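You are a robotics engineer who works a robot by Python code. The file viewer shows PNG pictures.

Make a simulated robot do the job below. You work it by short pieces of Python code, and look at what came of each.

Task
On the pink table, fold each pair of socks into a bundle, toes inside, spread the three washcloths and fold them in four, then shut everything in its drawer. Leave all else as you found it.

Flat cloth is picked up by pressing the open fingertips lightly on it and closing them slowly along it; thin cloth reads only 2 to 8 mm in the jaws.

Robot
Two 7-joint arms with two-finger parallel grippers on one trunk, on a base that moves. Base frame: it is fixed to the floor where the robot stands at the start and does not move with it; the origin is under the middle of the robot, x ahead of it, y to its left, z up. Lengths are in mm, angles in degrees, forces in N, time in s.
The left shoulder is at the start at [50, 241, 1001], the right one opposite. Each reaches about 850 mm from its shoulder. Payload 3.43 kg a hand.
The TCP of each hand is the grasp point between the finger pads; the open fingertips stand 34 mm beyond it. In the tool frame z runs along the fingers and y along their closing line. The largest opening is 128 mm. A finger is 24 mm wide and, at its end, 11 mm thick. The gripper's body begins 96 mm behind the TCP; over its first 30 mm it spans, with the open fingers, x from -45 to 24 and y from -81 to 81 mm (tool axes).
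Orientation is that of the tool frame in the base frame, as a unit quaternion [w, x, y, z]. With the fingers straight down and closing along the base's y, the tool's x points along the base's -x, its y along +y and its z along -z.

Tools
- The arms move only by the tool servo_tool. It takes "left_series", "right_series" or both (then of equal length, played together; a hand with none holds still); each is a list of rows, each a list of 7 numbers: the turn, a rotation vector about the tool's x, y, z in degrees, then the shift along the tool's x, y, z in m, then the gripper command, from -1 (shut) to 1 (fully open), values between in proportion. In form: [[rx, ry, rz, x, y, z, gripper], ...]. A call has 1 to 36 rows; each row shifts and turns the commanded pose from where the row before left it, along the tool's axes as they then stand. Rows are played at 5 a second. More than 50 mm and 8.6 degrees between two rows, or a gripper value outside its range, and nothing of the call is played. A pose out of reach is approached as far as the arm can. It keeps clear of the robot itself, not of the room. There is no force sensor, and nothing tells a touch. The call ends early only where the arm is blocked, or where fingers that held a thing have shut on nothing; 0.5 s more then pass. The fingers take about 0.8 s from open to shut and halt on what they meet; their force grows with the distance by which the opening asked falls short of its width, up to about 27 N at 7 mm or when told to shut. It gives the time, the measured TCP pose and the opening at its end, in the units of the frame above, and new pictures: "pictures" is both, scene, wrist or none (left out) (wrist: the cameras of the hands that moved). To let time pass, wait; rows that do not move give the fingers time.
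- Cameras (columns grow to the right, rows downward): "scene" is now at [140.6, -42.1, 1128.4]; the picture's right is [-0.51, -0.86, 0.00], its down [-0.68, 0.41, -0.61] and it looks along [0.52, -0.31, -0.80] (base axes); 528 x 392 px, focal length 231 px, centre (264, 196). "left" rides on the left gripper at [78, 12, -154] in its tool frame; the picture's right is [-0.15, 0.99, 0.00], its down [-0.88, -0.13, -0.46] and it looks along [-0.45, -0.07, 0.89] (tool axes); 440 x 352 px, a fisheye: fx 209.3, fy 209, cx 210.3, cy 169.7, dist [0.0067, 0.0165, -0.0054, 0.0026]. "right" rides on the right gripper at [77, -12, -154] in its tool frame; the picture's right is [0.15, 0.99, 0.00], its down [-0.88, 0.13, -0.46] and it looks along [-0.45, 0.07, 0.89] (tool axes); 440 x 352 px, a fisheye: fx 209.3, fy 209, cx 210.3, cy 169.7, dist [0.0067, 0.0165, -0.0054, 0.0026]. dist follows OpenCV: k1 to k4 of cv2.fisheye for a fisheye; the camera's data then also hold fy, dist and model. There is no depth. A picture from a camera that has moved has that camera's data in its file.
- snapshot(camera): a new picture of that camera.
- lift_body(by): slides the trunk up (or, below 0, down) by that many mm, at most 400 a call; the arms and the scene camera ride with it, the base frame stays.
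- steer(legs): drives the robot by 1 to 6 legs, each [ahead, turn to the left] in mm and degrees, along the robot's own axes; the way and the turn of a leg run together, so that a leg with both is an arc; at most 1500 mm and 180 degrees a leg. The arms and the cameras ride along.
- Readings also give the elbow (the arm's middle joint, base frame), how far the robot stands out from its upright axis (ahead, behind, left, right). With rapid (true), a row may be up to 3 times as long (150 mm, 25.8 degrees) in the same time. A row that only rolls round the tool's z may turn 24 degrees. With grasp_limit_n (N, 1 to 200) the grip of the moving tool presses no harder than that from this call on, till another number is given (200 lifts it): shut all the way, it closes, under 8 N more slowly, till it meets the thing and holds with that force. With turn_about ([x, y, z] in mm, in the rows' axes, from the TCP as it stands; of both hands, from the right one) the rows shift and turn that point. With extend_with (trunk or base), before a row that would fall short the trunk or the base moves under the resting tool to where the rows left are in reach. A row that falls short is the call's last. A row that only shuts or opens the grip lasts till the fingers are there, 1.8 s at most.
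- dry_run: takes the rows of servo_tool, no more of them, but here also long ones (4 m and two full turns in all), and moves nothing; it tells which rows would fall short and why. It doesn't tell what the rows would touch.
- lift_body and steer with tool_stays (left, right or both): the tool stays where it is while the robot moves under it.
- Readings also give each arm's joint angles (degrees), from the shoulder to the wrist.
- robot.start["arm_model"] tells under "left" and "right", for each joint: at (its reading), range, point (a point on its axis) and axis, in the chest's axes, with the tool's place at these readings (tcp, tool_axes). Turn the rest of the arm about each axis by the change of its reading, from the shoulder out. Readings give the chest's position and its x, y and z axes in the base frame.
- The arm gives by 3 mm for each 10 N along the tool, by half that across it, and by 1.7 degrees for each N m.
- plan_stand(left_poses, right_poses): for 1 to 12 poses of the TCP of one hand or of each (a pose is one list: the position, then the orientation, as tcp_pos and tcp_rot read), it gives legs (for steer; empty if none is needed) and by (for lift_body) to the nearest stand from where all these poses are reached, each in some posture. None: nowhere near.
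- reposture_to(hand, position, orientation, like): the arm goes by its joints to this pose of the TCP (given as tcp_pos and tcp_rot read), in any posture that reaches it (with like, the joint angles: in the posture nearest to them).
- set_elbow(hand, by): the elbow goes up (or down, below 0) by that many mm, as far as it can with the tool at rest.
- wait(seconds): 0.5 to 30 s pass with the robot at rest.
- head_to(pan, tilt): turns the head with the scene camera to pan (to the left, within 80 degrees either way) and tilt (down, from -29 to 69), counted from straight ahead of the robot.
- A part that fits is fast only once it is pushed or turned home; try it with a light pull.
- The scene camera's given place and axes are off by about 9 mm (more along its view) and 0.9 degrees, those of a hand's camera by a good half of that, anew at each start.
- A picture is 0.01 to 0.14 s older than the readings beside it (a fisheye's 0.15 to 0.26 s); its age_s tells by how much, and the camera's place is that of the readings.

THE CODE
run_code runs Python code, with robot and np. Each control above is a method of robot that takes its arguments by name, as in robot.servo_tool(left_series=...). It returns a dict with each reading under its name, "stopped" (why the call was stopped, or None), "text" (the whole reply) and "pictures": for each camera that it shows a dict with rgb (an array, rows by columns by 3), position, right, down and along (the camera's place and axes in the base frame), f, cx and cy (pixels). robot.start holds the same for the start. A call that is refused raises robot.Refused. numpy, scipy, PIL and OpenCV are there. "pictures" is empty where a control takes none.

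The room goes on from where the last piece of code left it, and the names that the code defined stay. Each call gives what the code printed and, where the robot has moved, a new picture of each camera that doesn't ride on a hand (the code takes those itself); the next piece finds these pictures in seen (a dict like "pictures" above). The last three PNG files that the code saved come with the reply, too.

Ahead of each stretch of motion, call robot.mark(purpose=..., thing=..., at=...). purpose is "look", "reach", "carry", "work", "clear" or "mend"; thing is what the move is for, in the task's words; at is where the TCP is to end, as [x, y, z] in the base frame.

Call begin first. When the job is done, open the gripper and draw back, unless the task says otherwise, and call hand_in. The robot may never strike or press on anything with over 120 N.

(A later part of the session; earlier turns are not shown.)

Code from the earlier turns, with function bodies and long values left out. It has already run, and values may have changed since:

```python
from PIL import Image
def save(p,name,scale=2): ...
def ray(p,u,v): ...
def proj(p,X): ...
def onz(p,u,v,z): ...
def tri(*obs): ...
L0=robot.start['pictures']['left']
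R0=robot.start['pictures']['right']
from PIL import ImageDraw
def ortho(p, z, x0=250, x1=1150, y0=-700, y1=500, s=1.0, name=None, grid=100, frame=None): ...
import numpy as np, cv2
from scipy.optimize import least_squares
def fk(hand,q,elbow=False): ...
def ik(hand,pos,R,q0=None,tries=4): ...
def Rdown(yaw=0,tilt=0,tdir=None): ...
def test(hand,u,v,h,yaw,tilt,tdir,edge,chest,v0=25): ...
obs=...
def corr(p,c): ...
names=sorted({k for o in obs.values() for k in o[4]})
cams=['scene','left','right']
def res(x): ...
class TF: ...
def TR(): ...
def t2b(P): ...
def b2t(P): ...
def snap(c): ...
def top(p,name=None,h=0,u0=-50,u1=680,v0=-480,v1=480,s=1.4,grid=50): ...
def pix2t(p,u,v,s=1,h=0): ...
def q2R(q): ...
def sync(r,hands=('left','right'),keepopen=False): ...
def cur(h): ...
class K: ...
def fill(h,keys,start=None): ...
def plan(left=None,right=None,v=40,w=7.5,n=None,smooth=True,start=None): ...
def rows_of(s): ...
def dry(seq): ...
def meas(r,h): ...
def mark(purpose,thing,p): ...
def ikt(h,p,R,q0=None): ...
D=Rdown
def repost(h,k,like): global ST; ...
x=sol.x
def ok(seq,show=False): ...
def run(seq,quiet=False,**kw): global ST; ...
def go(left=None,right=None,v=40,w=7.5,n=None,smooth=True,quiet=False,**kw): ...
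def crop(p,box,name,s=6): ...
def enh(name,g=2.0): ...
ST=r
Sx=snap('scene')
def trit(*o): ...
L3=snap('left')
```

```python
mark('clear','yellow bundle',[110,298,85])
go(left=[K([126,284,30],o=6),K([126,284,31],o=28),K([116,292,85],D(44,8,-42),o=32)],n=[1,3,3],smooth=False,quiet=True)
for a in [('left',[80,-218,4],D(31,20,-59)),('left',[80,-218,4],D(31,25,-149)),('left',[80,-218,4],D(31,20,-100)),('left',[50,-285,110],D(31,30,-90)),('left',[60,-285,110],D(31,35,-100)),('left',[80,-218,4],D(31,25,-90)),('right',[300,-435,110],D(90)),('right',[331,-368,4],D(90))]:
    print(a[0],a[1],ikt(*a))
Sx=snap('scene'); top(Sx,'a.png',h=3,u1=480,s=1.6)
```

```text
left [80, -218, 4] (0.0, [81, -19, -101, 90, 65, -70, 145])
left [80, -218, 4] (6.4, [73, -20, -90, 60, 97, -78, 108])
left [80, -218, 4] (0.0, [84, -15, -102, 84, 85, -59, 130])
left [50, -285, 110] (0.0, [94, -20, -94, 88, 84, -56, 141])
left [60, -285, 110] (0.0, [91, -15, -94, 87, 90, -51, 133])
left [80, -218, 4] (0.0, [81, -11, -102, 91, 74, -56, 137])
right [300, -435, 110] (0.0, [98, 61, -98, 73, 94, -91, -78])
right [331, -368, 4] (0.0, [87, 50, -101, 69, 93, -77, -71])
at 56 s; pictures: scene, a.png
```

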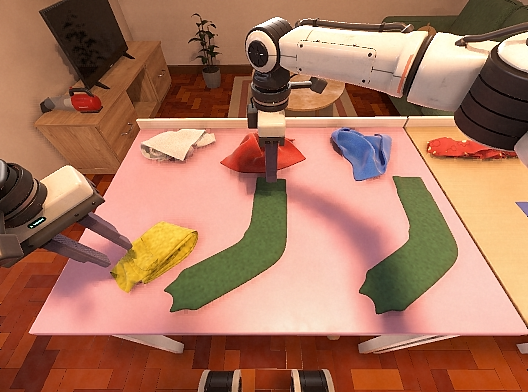

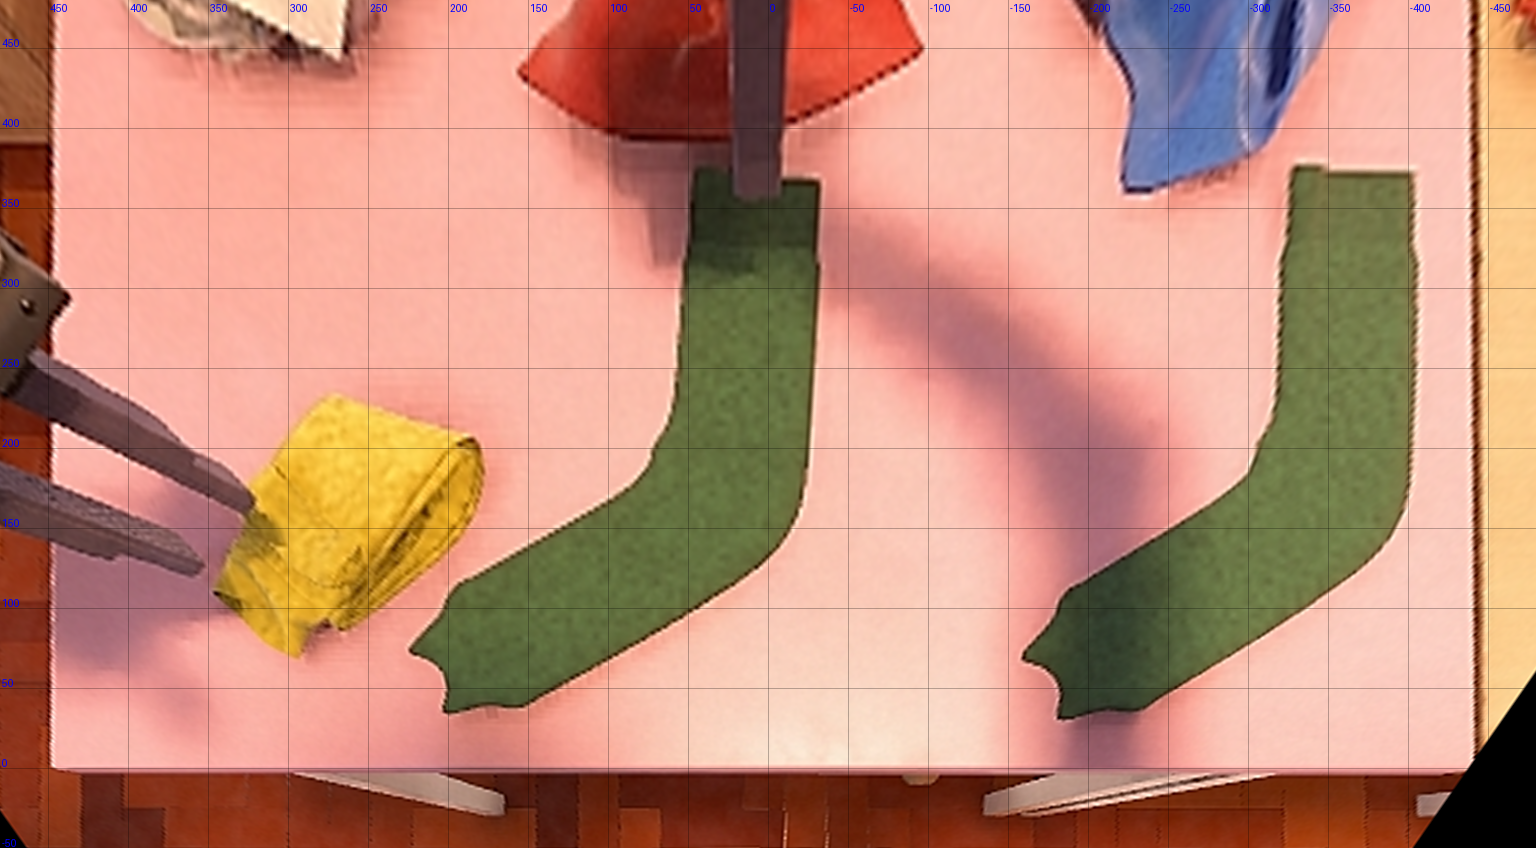

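```python
def res2(x): return np.r_[res(x),(x[18]-800)/0.2]
sol=least_squares(res2,x,loss='soft_l1'); x=sol.x; CAL={c:x[6*i:6*i+6] for i,c in enumerate(cams)}
print({c:v.round(2) for c,v in CAL.items()},x[18:22].round(2),np.sqrt(np.mean(sol.fun**2)))
PT={n:x[22:].reshape(-1,2)[i] for i,n in enumerate(names)}
PTt={n:b2t(np.r_[PT[n],799])[:2] for n in names}
for n in names: print(n,PTt[n].round(),end='; ')
print()
g1t=(PTt['g1A']+PTt['g1B'])/2; g1c=(PTt['g1L']+PTt['g1R'])/2; g2t=(PTt['g2A']+PTt['g2B'])/2; g2c=(PTt['g2L']+PTt['g2R'])/2
def dirv(a): return np.array([np.cos(np.radians(a)),np.sin(np.radians(a))])
d1=dirv(-60); l1=dirv(180-3.6)
mark('reach','toe and cuff of the green sock',[*(g1t+39*d1),3])
go(left=[K([*(g1t+39*d1),55],D(30),36),K([*(g1t+39*d1),1.5])],right=[K([*(g1c+32*l1),45],D(86.4),36),K([*(g1c+32*l1),1.5])],v=[40,18])
go(left=[K([*(g1t+54*d1),1.5],o=0),K([*(g1t+54*d1),1.8],o=0)],right=[K([*(g1c+47*l1),1.5],o=0),K([*(g1c+47*l1),1.8],o=0)],n=[6,2],smooth=False)
crop(snap('left'),(130,80,330,220),'a.png',4);crop(snap('right'),(130,80,330,220),'b.png',4)
```

```text
{'scene': array([ 1.08, -1.29,  4.54, -0.09, -0.24,  0.5 ]), 'left': array([ 0.2 ,  0.51, -6.26,  0.03, -0.07,  0.2 ]), 'right': array([ 1.61,  6.37, -9.7 ,  0.  ,  0.06,  0.13])} [ 7.9998e+02  8.5000e-01 -1.5200e+00  1.3000e-01] 0.7745232075168916
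FL [  1. 450.]; FR [   2. -449.]; g1A [ 75. 226.]; g1B [ 36. 203.]; g1L [379.  46.]; g1R [370. -34.]; g2A [  71. -161.]; g2B [  33. -184.]; g2L [ 380. -332.]; g2R [ 375. -405.]; rL [439. 156.]; rR [454. -97.]; y1A [ 63. 404.]; y1B [ 28. 379.]; y1L [382. 253.]; y1R [383. 174.]; y2A [63. 21.]; y2B [26. -5.]; y2L [ 386. -128.]; y2R [ 384. -206.]; 
left t 58.2 tip [ 76.5 180.    3.3] err [ 1.5 -0.8  1.8] rot err 0.5 open 35.0 q [96, 44, -116, 135, 78, -72, 122]
right t 58.2 tip [343.4   8.3   3.9] err [0.8 0.3 2.4] rot err 0.6 open 36.0 q [86, 2, -99, 54, 91, -80, -35]
left t 60.0 tip [ 83.1 167.3   3.3] err [ 0.6 -0.4  1.5] rot err 0.6 open 3.1 q [97, 40, -116, 133, 79, -71, 123]
right t 60.0 tip [328.2   9.8   4. ] err [0.6 0.8 2.2] rot err 0.2 open 3.7 q [86, 5, -99, 59, 91, -80, -31]
at 60 s; pictures: scene, a.png, b.png
```

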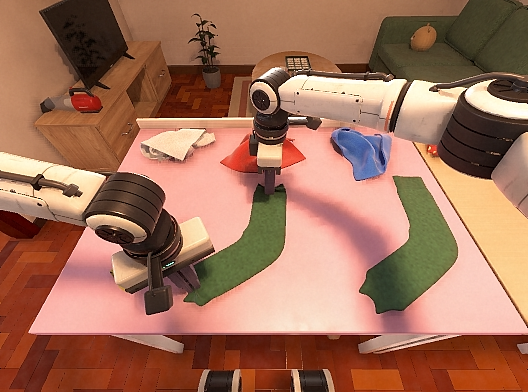

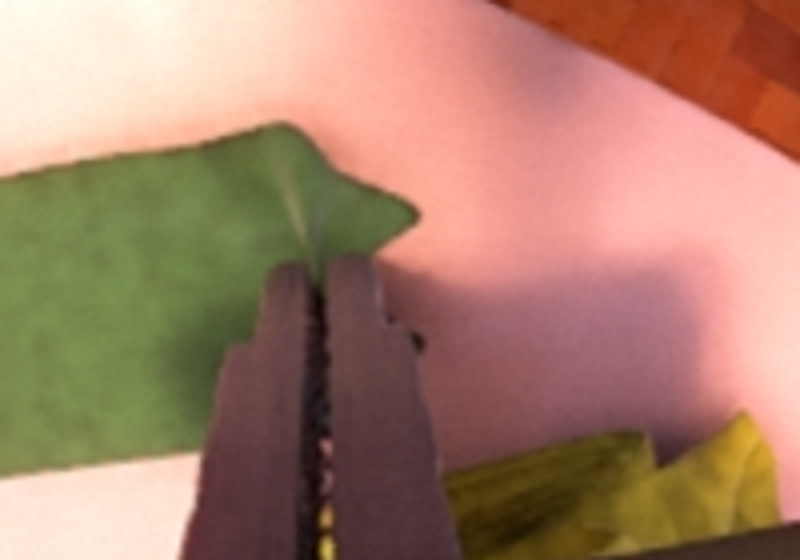

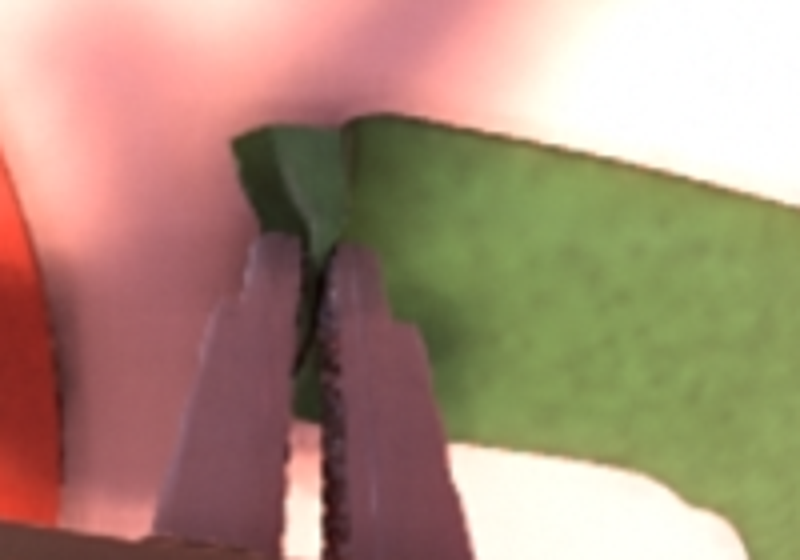

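```python
a0=cur('left').p[:2]; b0=cur('right').p[:2]
a1=g2t+54*dirv(-58.8); b1=g2c+47*dirv(178.5); nn=np.array([.51,.86])
mark('carry','green sock onto its mate',[*a1,15])
go(left=[K([*(a0+[3,-8]),45]),K([*(a0+[3,-60]),135]),K([*(a1-55*nn+[5,0]),135],D(31,32,-100)),K([*(a1-60*nn+[5,0]),98],D(31,32,-100)),K([*(a1-28*nn),50],D(31,26,-100)),K([*a1,15],D(31,22,-100))],
   right=[K([*(b0+[-2,-5]),45]),K([*(b0+[-2,-57]),135]),K([*(b1-55*nn),135],D(88.5)),K([*(b1-60*nn),98]),K([*(b1-28*nn),48]),K([*b1,9])],v=[25,40,42,15,22,16])
crop(snap('left'),(40,60,340,240),'a.png',3);crop(snap('right'),(130,60,400,240),'b.png',3); top(snap('scene'),'c.png',h=5,u1=450,v1=0,s=2)
```

```text
left t 65.7 tip [  80.  -218.5   15.1] err [-0.  -0.2  0.1] rot err 0.2 open 3.1 q [90, -14, -106, 86, 91, -52, 131]
right t 65.7 tip [ 332.1 -367.7    8.7] err [ 1.6 -0.1 -0.3] rot err 0.3 open 3.7 q [87, 50, -99, 69, 92, -79, -70]
at 66 s; pictures: scene, a.png, b.png, c.png
```

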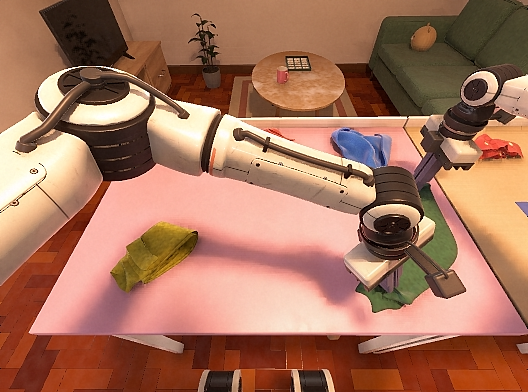

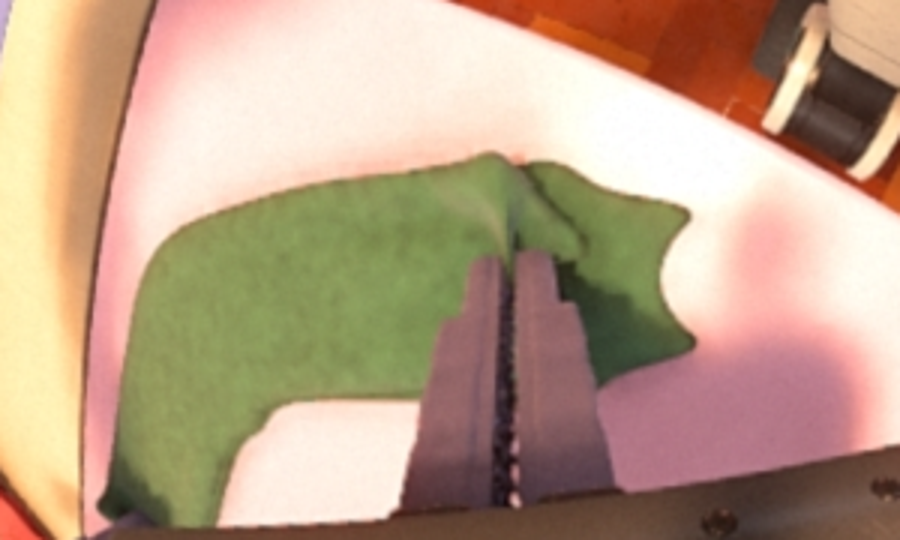

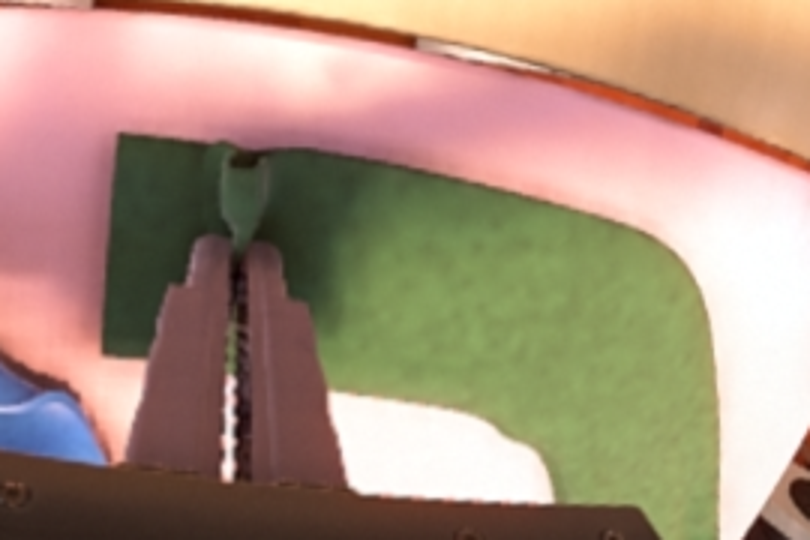

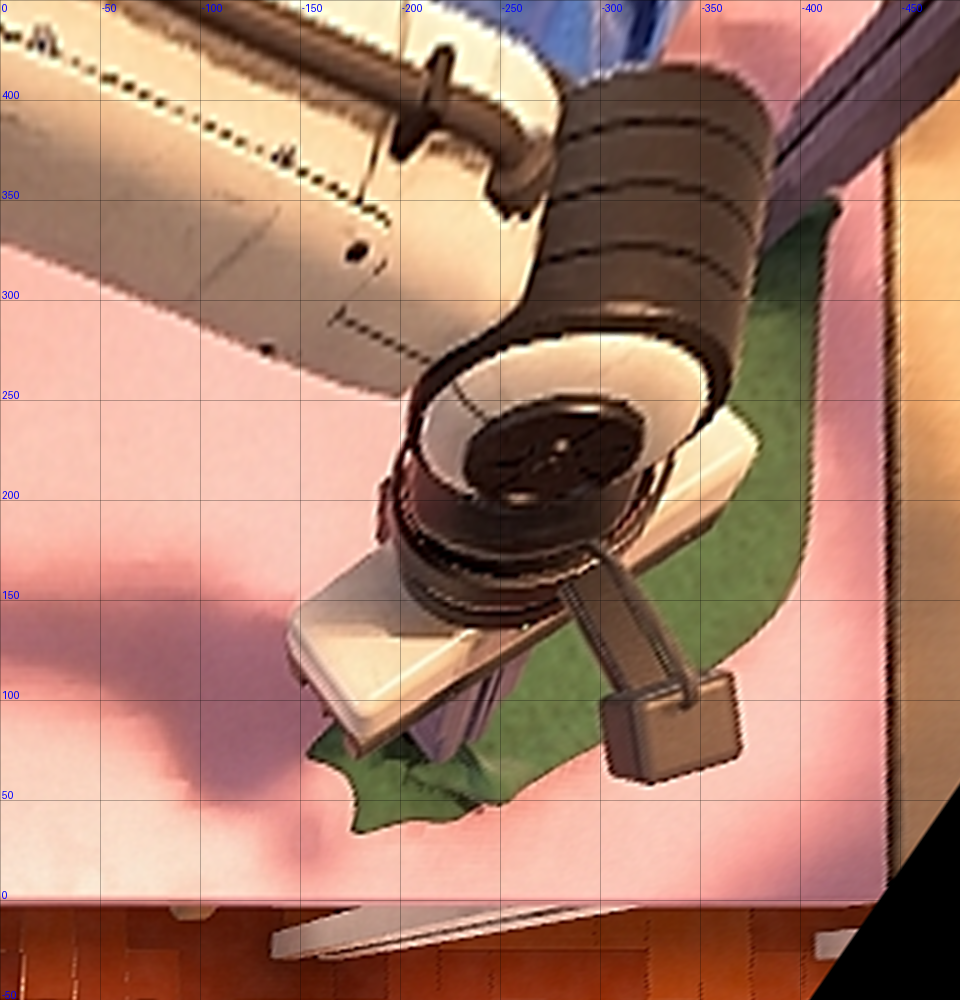

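```python
d2=dirv(-58.8)
mark('clear','green sock',[345,-367,60])
go(left=[K([*a1,14],o=7),K([*(a1-12*d2),16],o=32),K([*(a1-40*d2),65],o=34)],right=[K([*b1,7.5],o=7),K([*(b1+[14,0]),7.5],o=34),K([*(b1+[14,0]),60],o=36)],n=[1,4,2],smooth=False,quiet=True)
mark('reach','toes of the green pair',[*(g2t+42*d2),4])
go(left=[K([150,40,110],D(10,10,-60)),K([300,240,110],D(0,15,0),40)],right=[K([260,-320,75],D(70)),K([*(g2t+42*d2),50],D(31.2,3.5,-58.8),44)],v=48)
R3=snap('right'); top(R3,'b.png',h=5,u0=10,u1=250,v0=-420,v1=-130,s=3.2,grid=20);enh('b.png',1.8)
```

```text
left t 71.4 tip [300.9 240.7 110.3] err [0.9 0.7 0.3] rot err 0.1 open 40.9 q [110, 46, -112, 106, 88, -71, 59]
right t 71.4 tip [  74.3 -209.    49.1] err [ 0.5 -1.  -0.9] rot err 0.3 open 44.6 q [93, 63, -103, 142, 81, -86, 49]
at 71 s; pictures: scene, b.png
```

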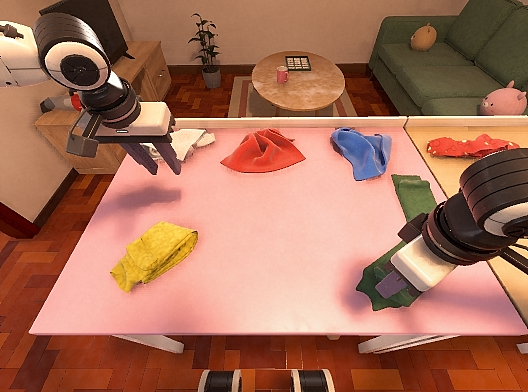

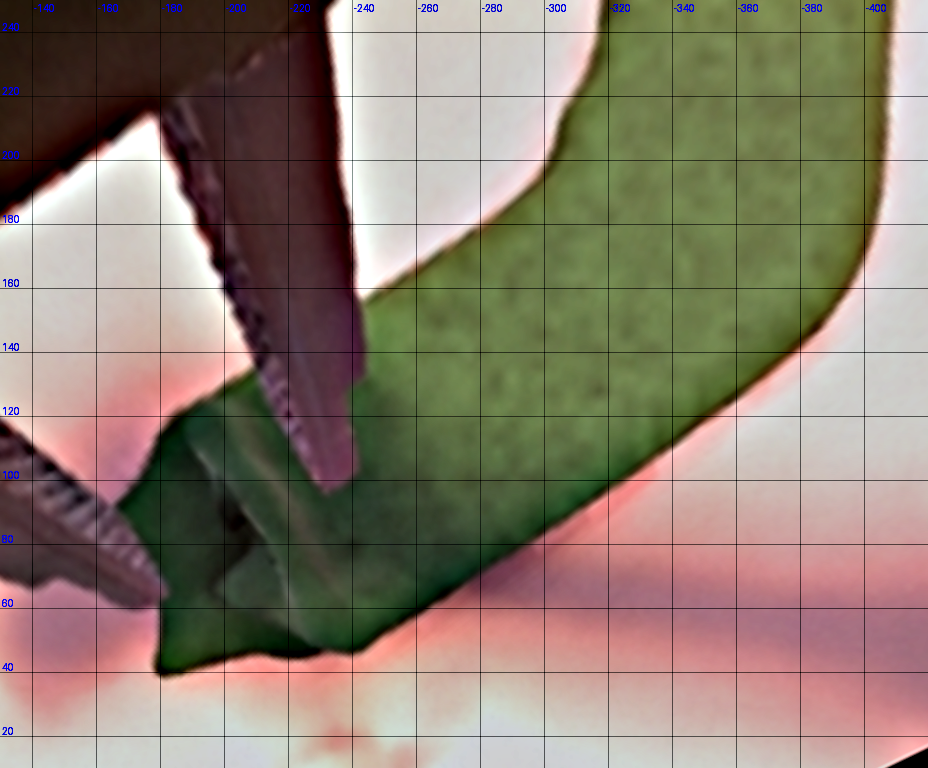

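```python
def tipsover(h,p,st,name,box,s=8):
    im=crop(p,box,name,s); dr=ImageDraw.Draw(im); P=np.array(st[h+'_tcp_pos']);R=q2R(st[h+'_tcp_rot']); o=st[h+'_opening']/2
    for sg in (-1,1):
        pts=[P+R@np.array([a,sg*b,34]) for a,b in ((12,o+11),(12,o),(-12,o))]
        uv=[tuple(((proj(p,X)+.5)-np.array(box[:2]))*s) for X in pts]
        dr.line(uv,fill=(0,255,255),width=1)
    im.save(name); return im
A=tipsover('right',corr(R0,CAL['right']),robot.start,'a.png',(120,115,300,180),7)
B=tipsover('right',R3,ST,'a.png',(120,115,300,180),7)
C=tipsover('left',corr(L0,CAL['left']),robot.start,'a.png',(120,120,300,185),7)
Dd=tipsover('left',snap('left'),ST,'a.png',(120,120,300,185),7)
def stack(ims,name,cols=1):
    w=max(i.width for i in ims);h=max(i.height for i in ims);rows=(len(ims)+cols-1)//cols
    I=Image.new('RGB',(w*cols,h*rows))
    for k,i in enumerate(ims): I.paste(i,((k%cols)*w,(k//cols)*h))
    I.save(name)
stack([A,B],'a.png');stack([C,Dd],'b.png')
```

```text
at 71 s; pictures: a.png, b.png
```

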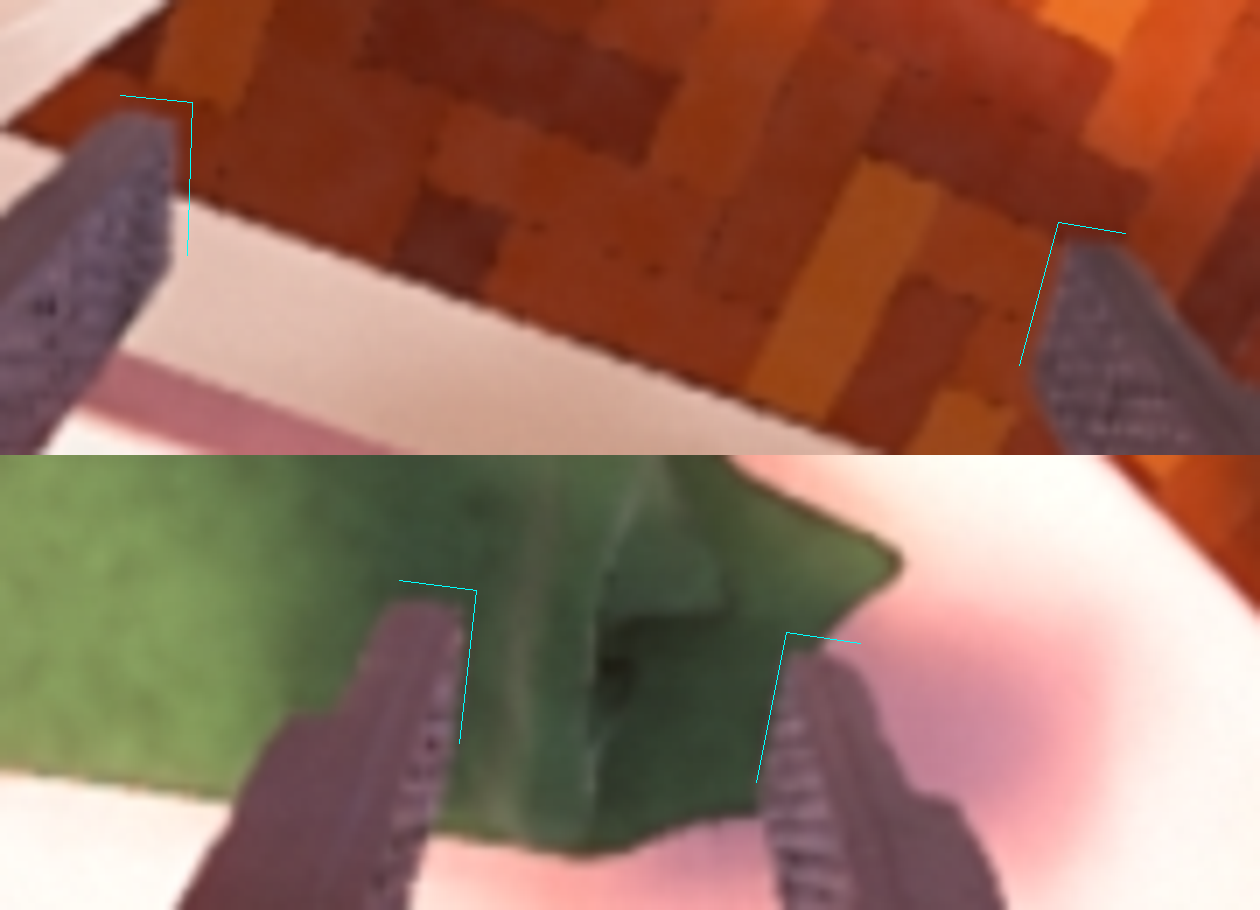

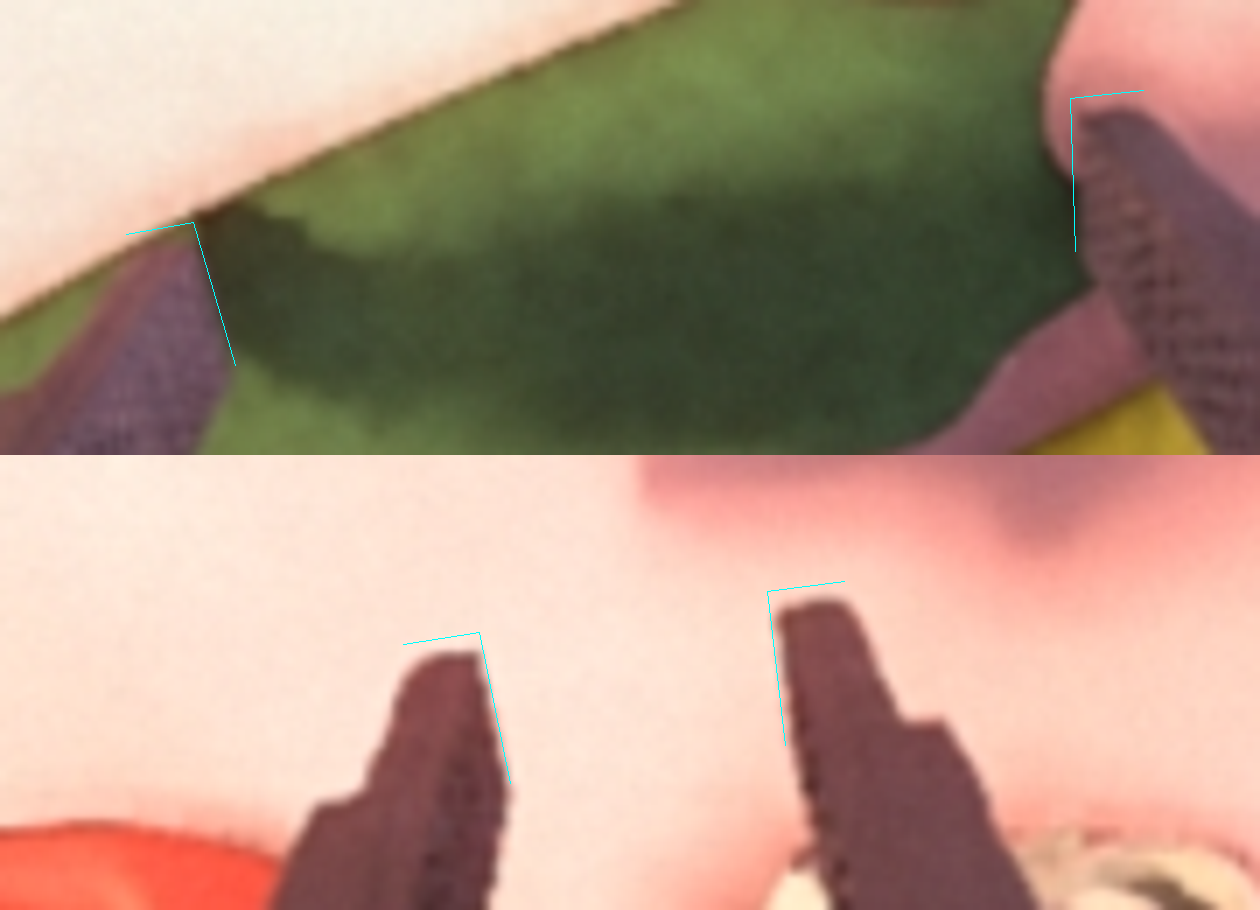

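```python
FT=[('right',R0,-64,(144.3,142.7)),('right',R0,64,(270.0,159.3)),('left',L0,-64,(151,164.1)),('left',L0,64,(274.6,147.7))]
R3r=robot.snapshot(camera='right')['pictures']['right']
obs['R3']=(R3r,1,'right',1,dict(g2B=(120+905/7,115+(563-455)/7)))
def res3(x):
    out=[]
    for h,p,y,uv in FT:
        c=x[6*cams.index(h):][:6]; X=np.array(robot.start[h+'_tcp_pos'])+q2R(robot.start[h+'_tcp_rot'])@np.array([0,y,34.])
        out+=list((proj(corr(p,c),X)+.5-np.array(uv))/0.25)
    return np.r_[res(x),(x[18]-800)/0.4,out]
sol=least_squares(res3,x,loss='soft_l1'); x=sol.x; CAL={c:x[6*i:6*i+6] for i,c in enumerate(cams)}
print({c:v.round(2) for c,v in CAL.items()},x[18:22].round(2),np.sqrt(np.mean(sol.fun**2)),sol.fun[-8:].round(1))
PT={n:x[22:].reshape(-1,2)[i] for i,n in enumerate(names)}
PTt={n:b2t(np.r_[PT[n],799])[:2] for n in names}
for n in names: print(n,PTt[n].round(),end='; ')
print(pix2t(snap('right'),120+905/7,115+(563-455)/7,1,3),pix2t(snap('scene'),374,313,1,3))
```

```text
{'scene': array([ 1.6 ,  1.37,  6.46, -0.03, -0.2 ,  0.46]), 'left': array([-0.52, -1.9 , -4.75, -0.04, -0.09,  0.13]), 'right': array([ 1.39,  3.66, -4.8 , -0.04,  0.27,  0.18])} [ 7.9839e+02  5.2000e-01 -5.8000e-01  9.0000e-02] 1.227026558265735 [ 2.8 -0.2 -3.2  0.1  0.   0.4  0.1 -1.6]
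FL [  0. 447.]; FR [   1. -447.]; g1A [ 74. 224.]; g1B [ 35. 201.]; g1L [377.  45.]; g1R [369. -34.]; g2A [  71. -161.]; g2B [  33. -184.]; g2L [ 379. -333.]; g2R [ 374. -405.]; rL [437. 155.]; rR [452. -99.]; y1A [ 62. 401.]; y1B [ 27. 376.]; y1L [380. 252.]; y1R [382. 172.]; y2A [63. 20.]; y2B [26. -7.]; y2L [ 385. -129.]; y2R [ 383. -206.]; [  38.5 -179.5    3. ] [  32.4 -178.5    3. ]
at 71 s; pictures: none, as the robot has not moved
```

```python
s0=np.array([55,-168.5]); d=dirv(-58.8); c0=s0+42*d; c1=s0+60*d
go(right=[K([*c0,20],D(31.2,4,-58.8),44),K([*c0,3.2])],n=[2,2],quiet=True)
go(right=[K([*(s0+53*d),3.2],D(31.2,6,-58.8),21),K([*c1,3.4],D(31.2,8,-58.8),0),K([*c1,3.6],o=0)],n=[4,3,2],smooth=False)
F=s0+125*d; e=dirv(-42)
mark('work','fold the green toes in',[*(F+54*e),22])
go(right=[K([*(F-56*d),30],D(33,0)),K([*(F-25*d),58],D(38,10,128))],v=22)
crop(snap('right'),(130,80,330,220),'b.png',4);crop(snap('scene'),(330,165,490,335),'c.png',5)
```

```text
right t 74.4 tip [  87.3 -219.6    4.7] err [1.3 0.2 1.1] rot err 0.5 open 7.4 q [87, 59, -107, 140, 68, -85, 52]
right t 75.9 tip [ 107.7 -253.4   57.7] err [ 0.9  0.7 -0.3] rot err 0.2 open 7.1 q [93, 75, -99, 126, 96, -82, 13]
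at 76 s; pictures: scene, b.png, c.png
```

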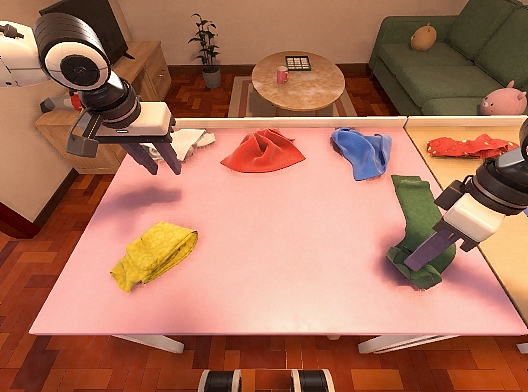

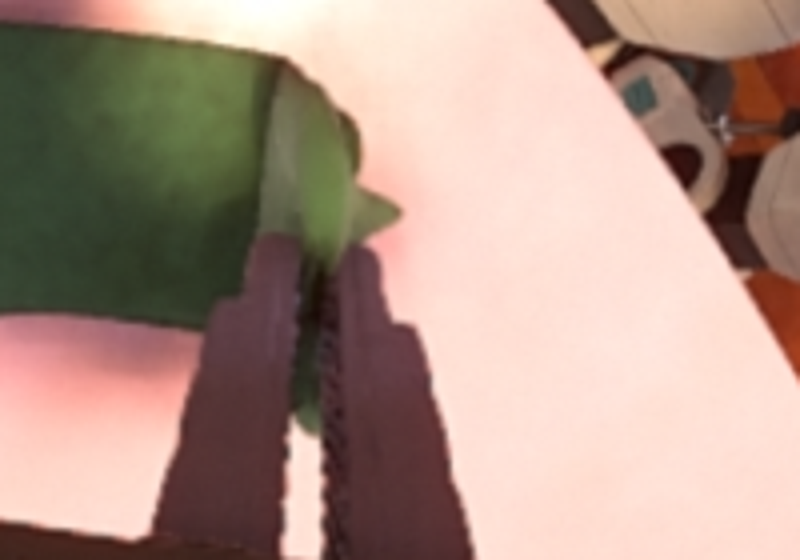

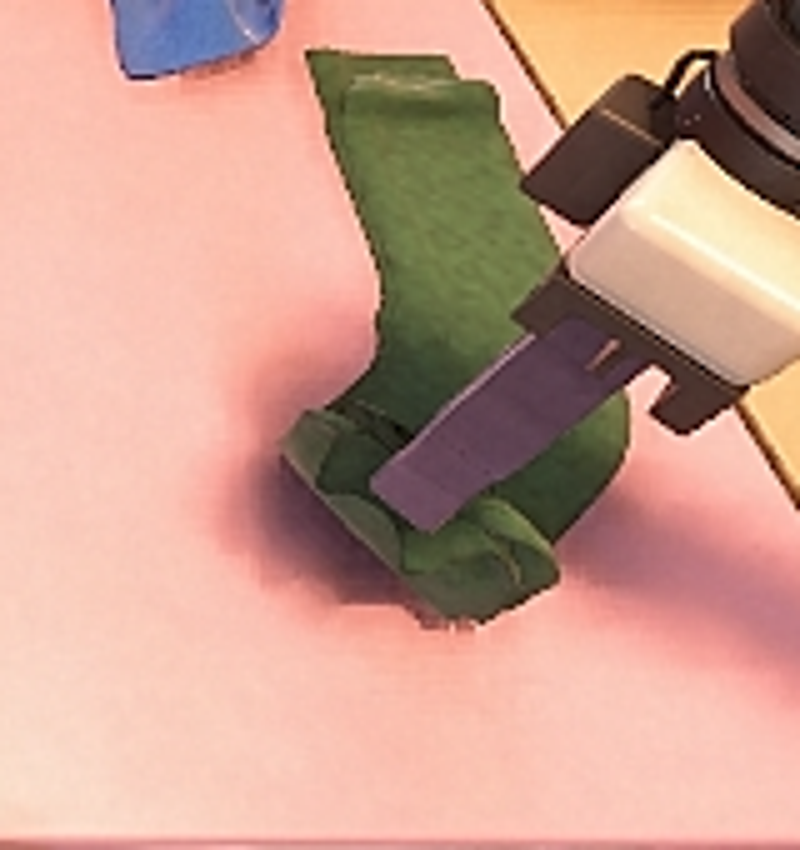

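```python
pp=F+54*e
go(right=[K([*(F+15*e),60],D(44,22,134)),K([*(F+43*e),42],D(48,32,138)),K([*pp,23],D(48,35,138))],v=22)
mark('clear','green toes',[*(pp+35*e),70])
go(right=[K([*pp,25],o=26),K([*(pp+35*e),70],o=30)],n=[3,2],smooth=False,quiet=True)
mark('reach','cuffs of the green pair',[340,-368,4])
go(right=[K([340,-368,50],D(88.5,4,178.5),42)])
R3=snap('right'); top(R3,'b.png',h=6,u0=60,u1=420,v0=-450,v1=-220,s=3,grid=20);enh('b.png',1.8);crop(snap('scene'),(330,155,490,325),'c.png',5);enh('c.png',1.6)
```

```text
right t 77.8 tip [ 160.6 -311.    22.4] err [ 0.7  0.5 -0.6] rot err 0.4 open 7.1 q [84, 62, -101, 79, 120, -92, -34]
right t 81.9 tip [ 341.  -366.8   49.5] err [ 1.   1.2 -0.5] rot err 0.2 open 42.2 q [92, 45, -101, 60, 97, -86, -74]
at 82 s; pictures: scene, b.png, c.png
```

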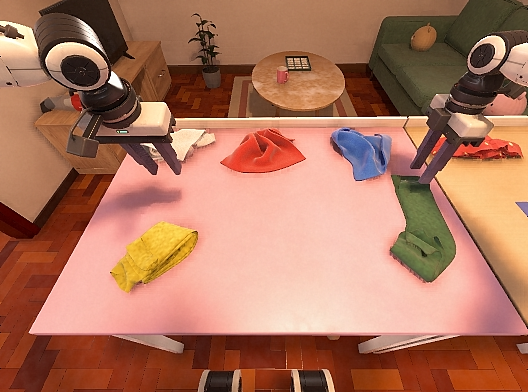

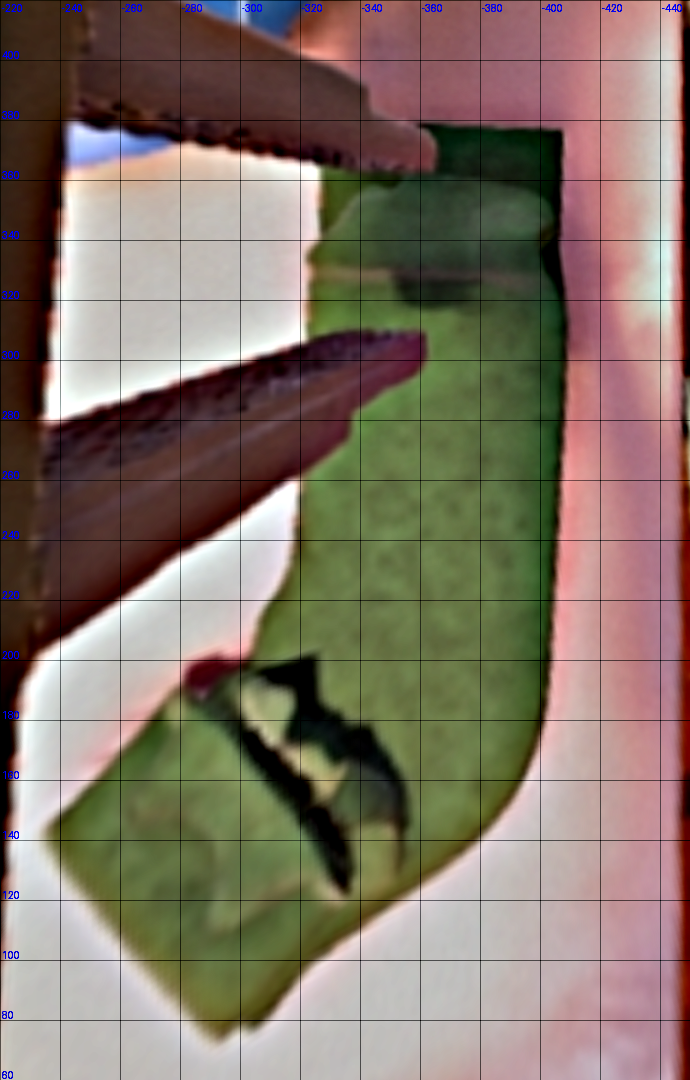

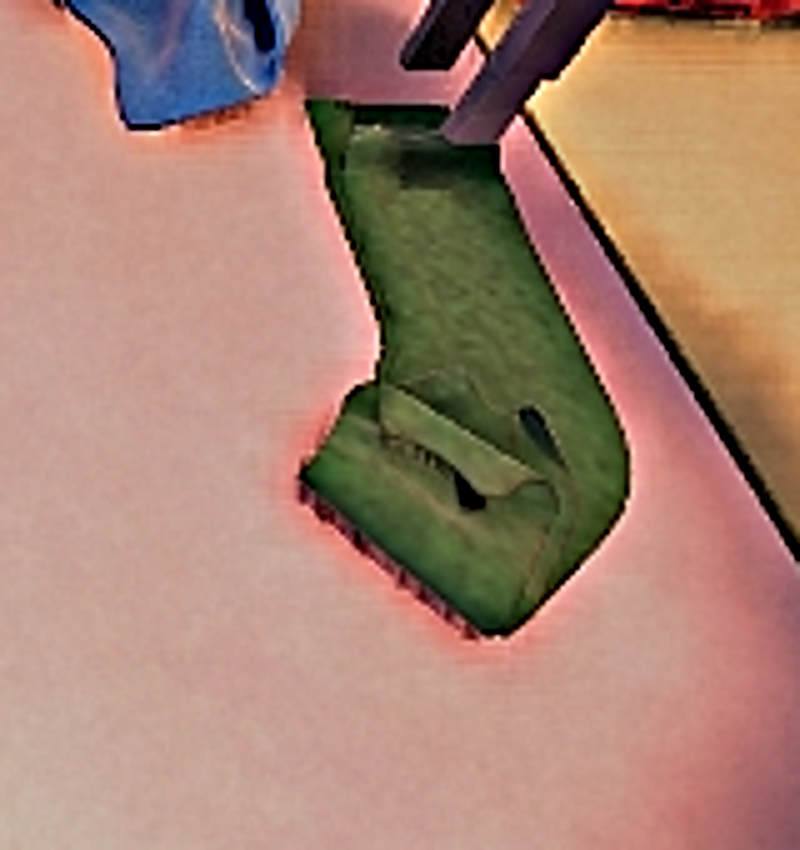

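```python
sync(ST,['right'],keepopen=True)
go(right=[K([344,-367,20],o=40),K([344,-367,3.2])],n=[2,2],quiet=True)
go(right=[K([334,-367,3.2],D(88.5,6,178.5),18),K([328,-367,3.4],D(88.5,8,178.5),0),K([328,-367,3.6],o=0)],n=[3,3,2],smooth=False)
mark('work','fold the green cuffs over the toes',[130,-288,36])
go(right=[K([315,-367,40],D(88,4,180)),K([272,-364,88],D(82,0)),K([225,-355,106],D(72,6,-18))],v=26)
crop(snap('right'),(130,80,380,220),'b.png',4);crop(snap('scene'),(330,135,510,325),'c.png',4);enh('c.png',1.6)
```

```text
right t 84.8 tip [ 329.7 -367.4    5.8] err [ 1.7 -0.4  2.2] rot err 0.6 open 6.8 q [86, 43, -100, 56, 97, -85, -76]
right t 87.0 tip [ 225.3 -355.8  105.5] err [ 0.3 -0.8 -0.5] rot err 0.4 open 6.8 q [100, 73, -98, 109, 88, -87, -35]
at 87 s; pictures: scene, b.png, c.png
```

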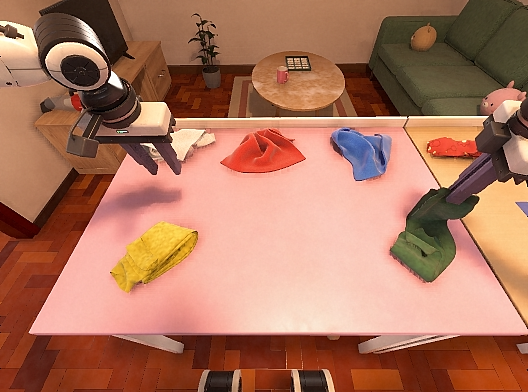

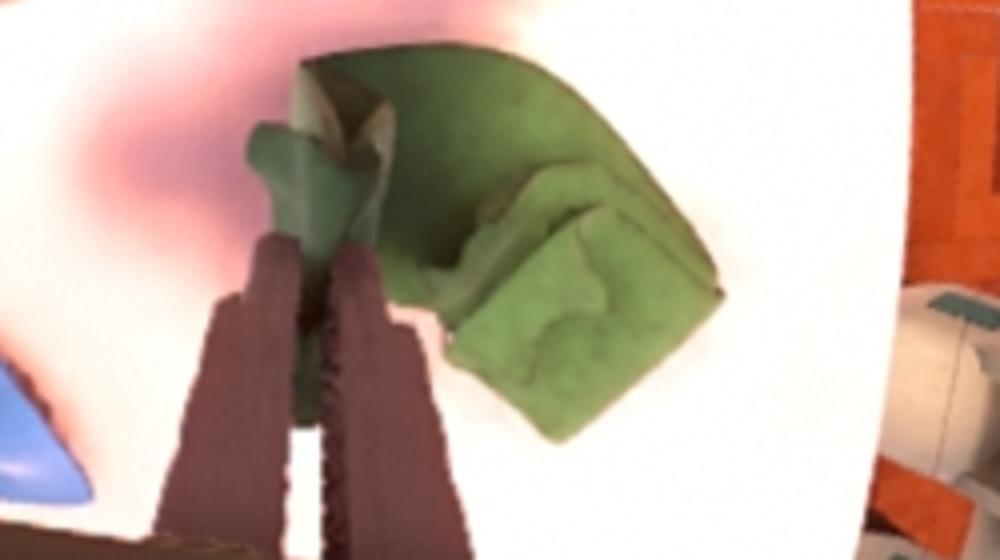

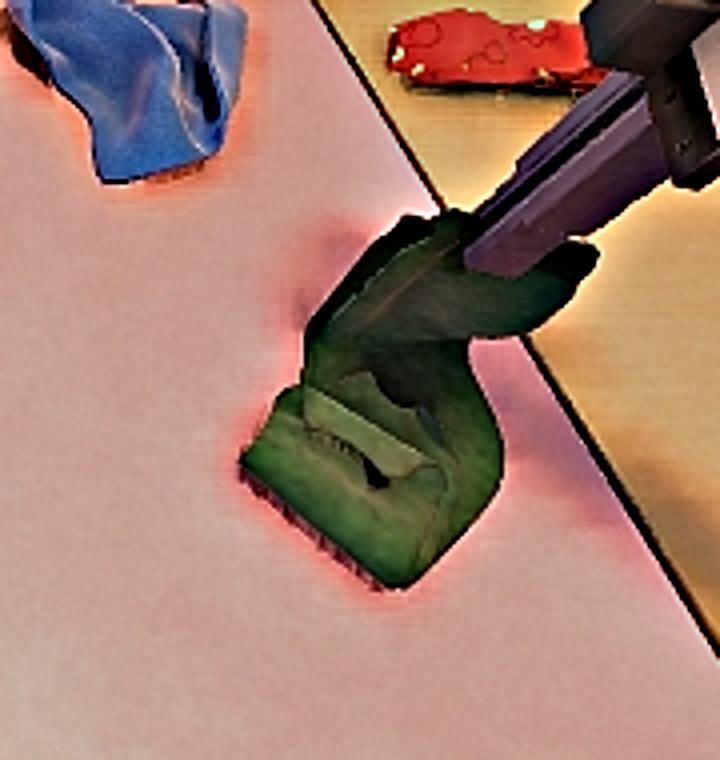

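```python
go(right=[K([178,-328,96],D(60,12,-30)),K([143,-298,64],D(50,16,-40)),K([130,-287,31],D(46,18,-44))],v=24)
mark('clear','green bundle',[125,-281,85])
go(right=[K([130,-287,32],o=28),K([125,-281,88],D(42,6,-44),o=32)],n=[3,3],smooth=False,quiet=True)
mark('reach','red washcloth',[440,-90,60])
go(right=[K([300,-190,110],D(0,15,0),40)])
Sx=snap('scene');R3=snap('right');L3=snap('left')
crop(Sx,(100,110,480,310),'a.png',4);save(R3,'b.png');save(L3,'c.png')
```

```text
right t 92.6 tip [ 130.  -288.    30.8] err [-0.  -1.  -0.2] rot err 0.4 open 6.8 q [93, 70, -109, 140, 62, -87, 28]
right t 96.4 tip [ 299.6 -190.5  110.4] err [-0.4 -0.5  0.4] rot err 0.3 open 38.8 q [98, 48, -97, 106, 82, -80, 60]
at 96 s; pictures: scene, a.png, b.png, c.png
```

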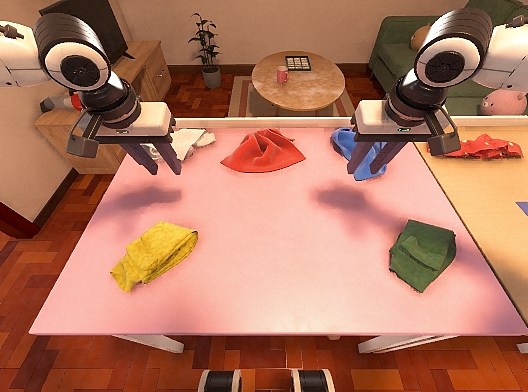

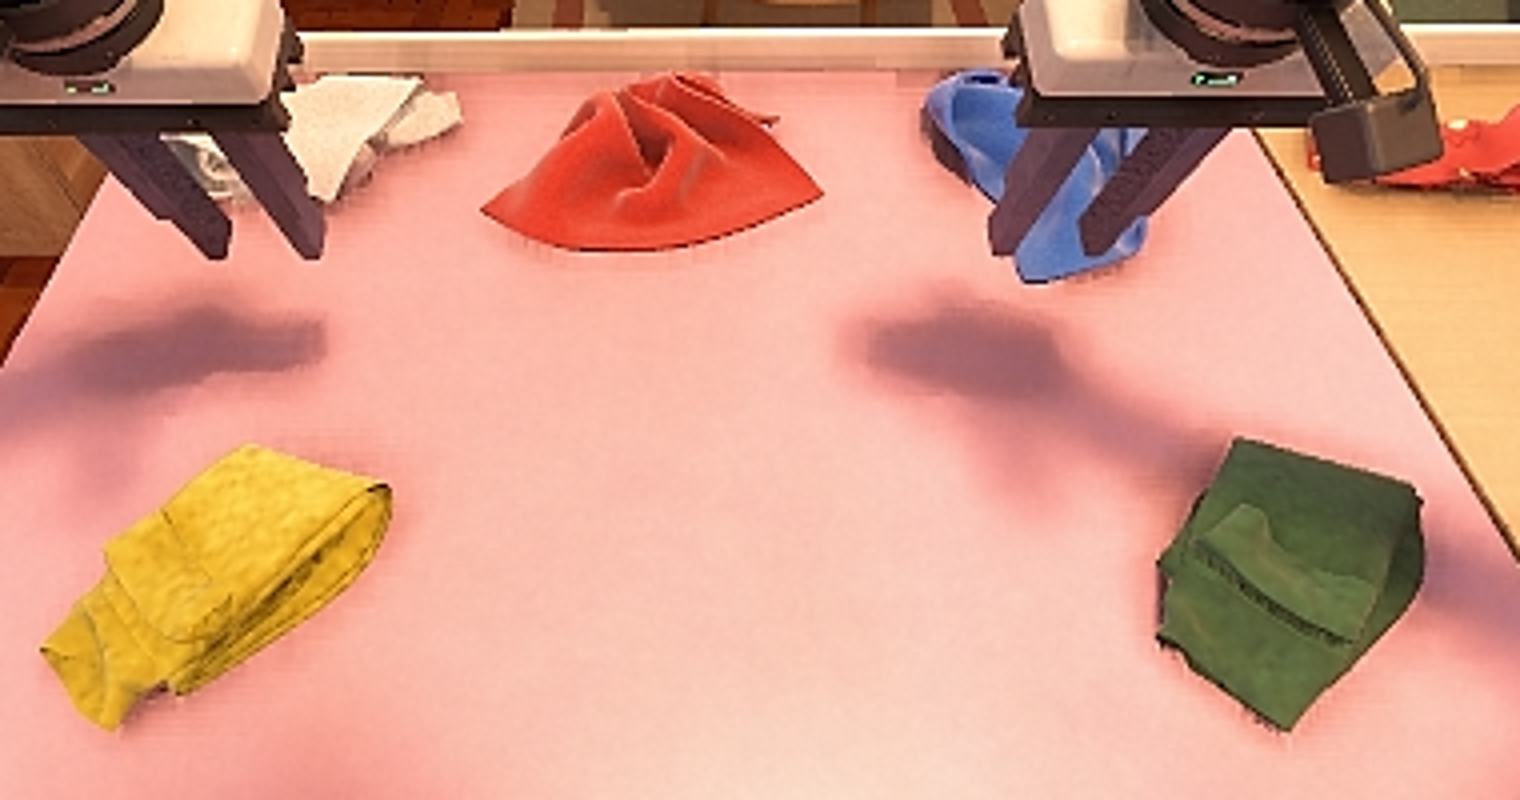

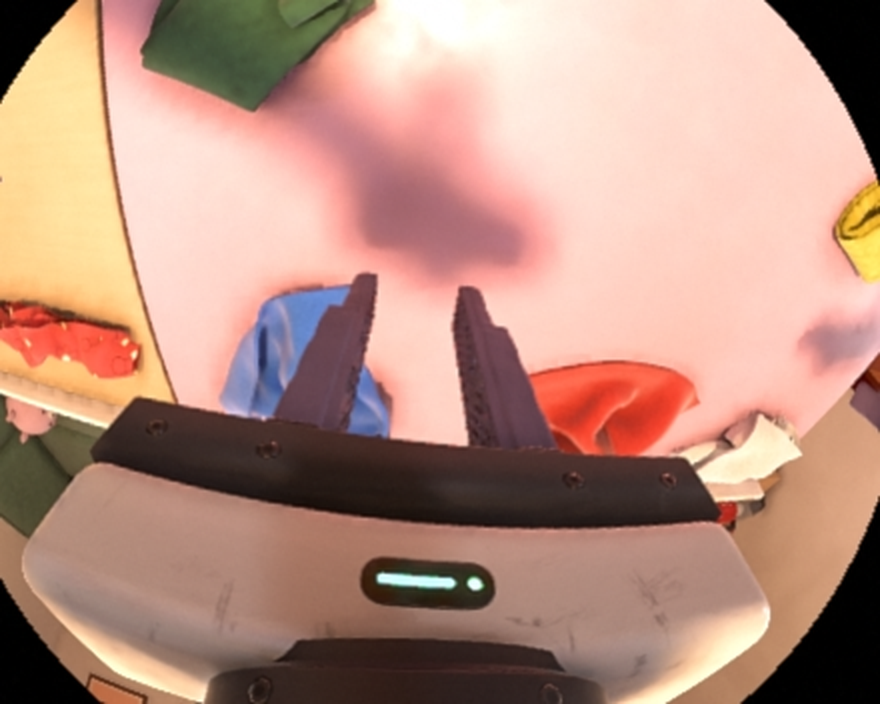

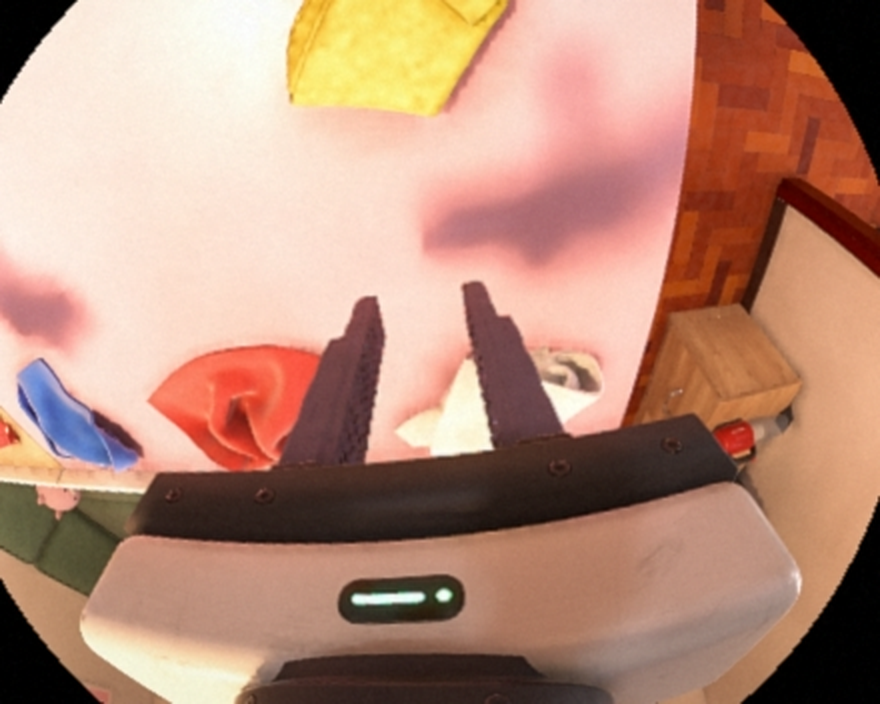

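```python
sync(ST,keepopen=True)
mark('reach','corners of the red washcloth',[440,128,5])
go(left=[K([436,128,50],D(0,15),30)],right=[K([455,-73,50],D(-12,15),30)])
R3=snap('right');L3=snap('left')
A=top(L3,None,h=3,u0=370,u1=520,v0=50,v1=210,s=4,grid=20);B=top(R3,None,h=3,u0=370,u1=520,v0=-160,v1=0,s=4,grid=20)
stack([A,B],'a.png',2); stack([crop(L3,(110,80,310,240),'b.png',3),crop(R3,(110,80,310,240),'b.png',3)],'b.png',2)
```

```text
left t 98.6 tip [436.6 127.8  51.4] err [ 0.6 -0.2  1.4] rot err 0.4 open 28.8 q [94, 13, -108, 58, 92, -67, 46]
right t 98.6 tip [455.2 -73.1  49.8] err [ 0.2 -0.1 -0.2] rot err 0.2 open 31.6 q [89, 7, -97, 47, 82, -74, 54]
at 99 s; pictures: scene, a.png, b.png
```

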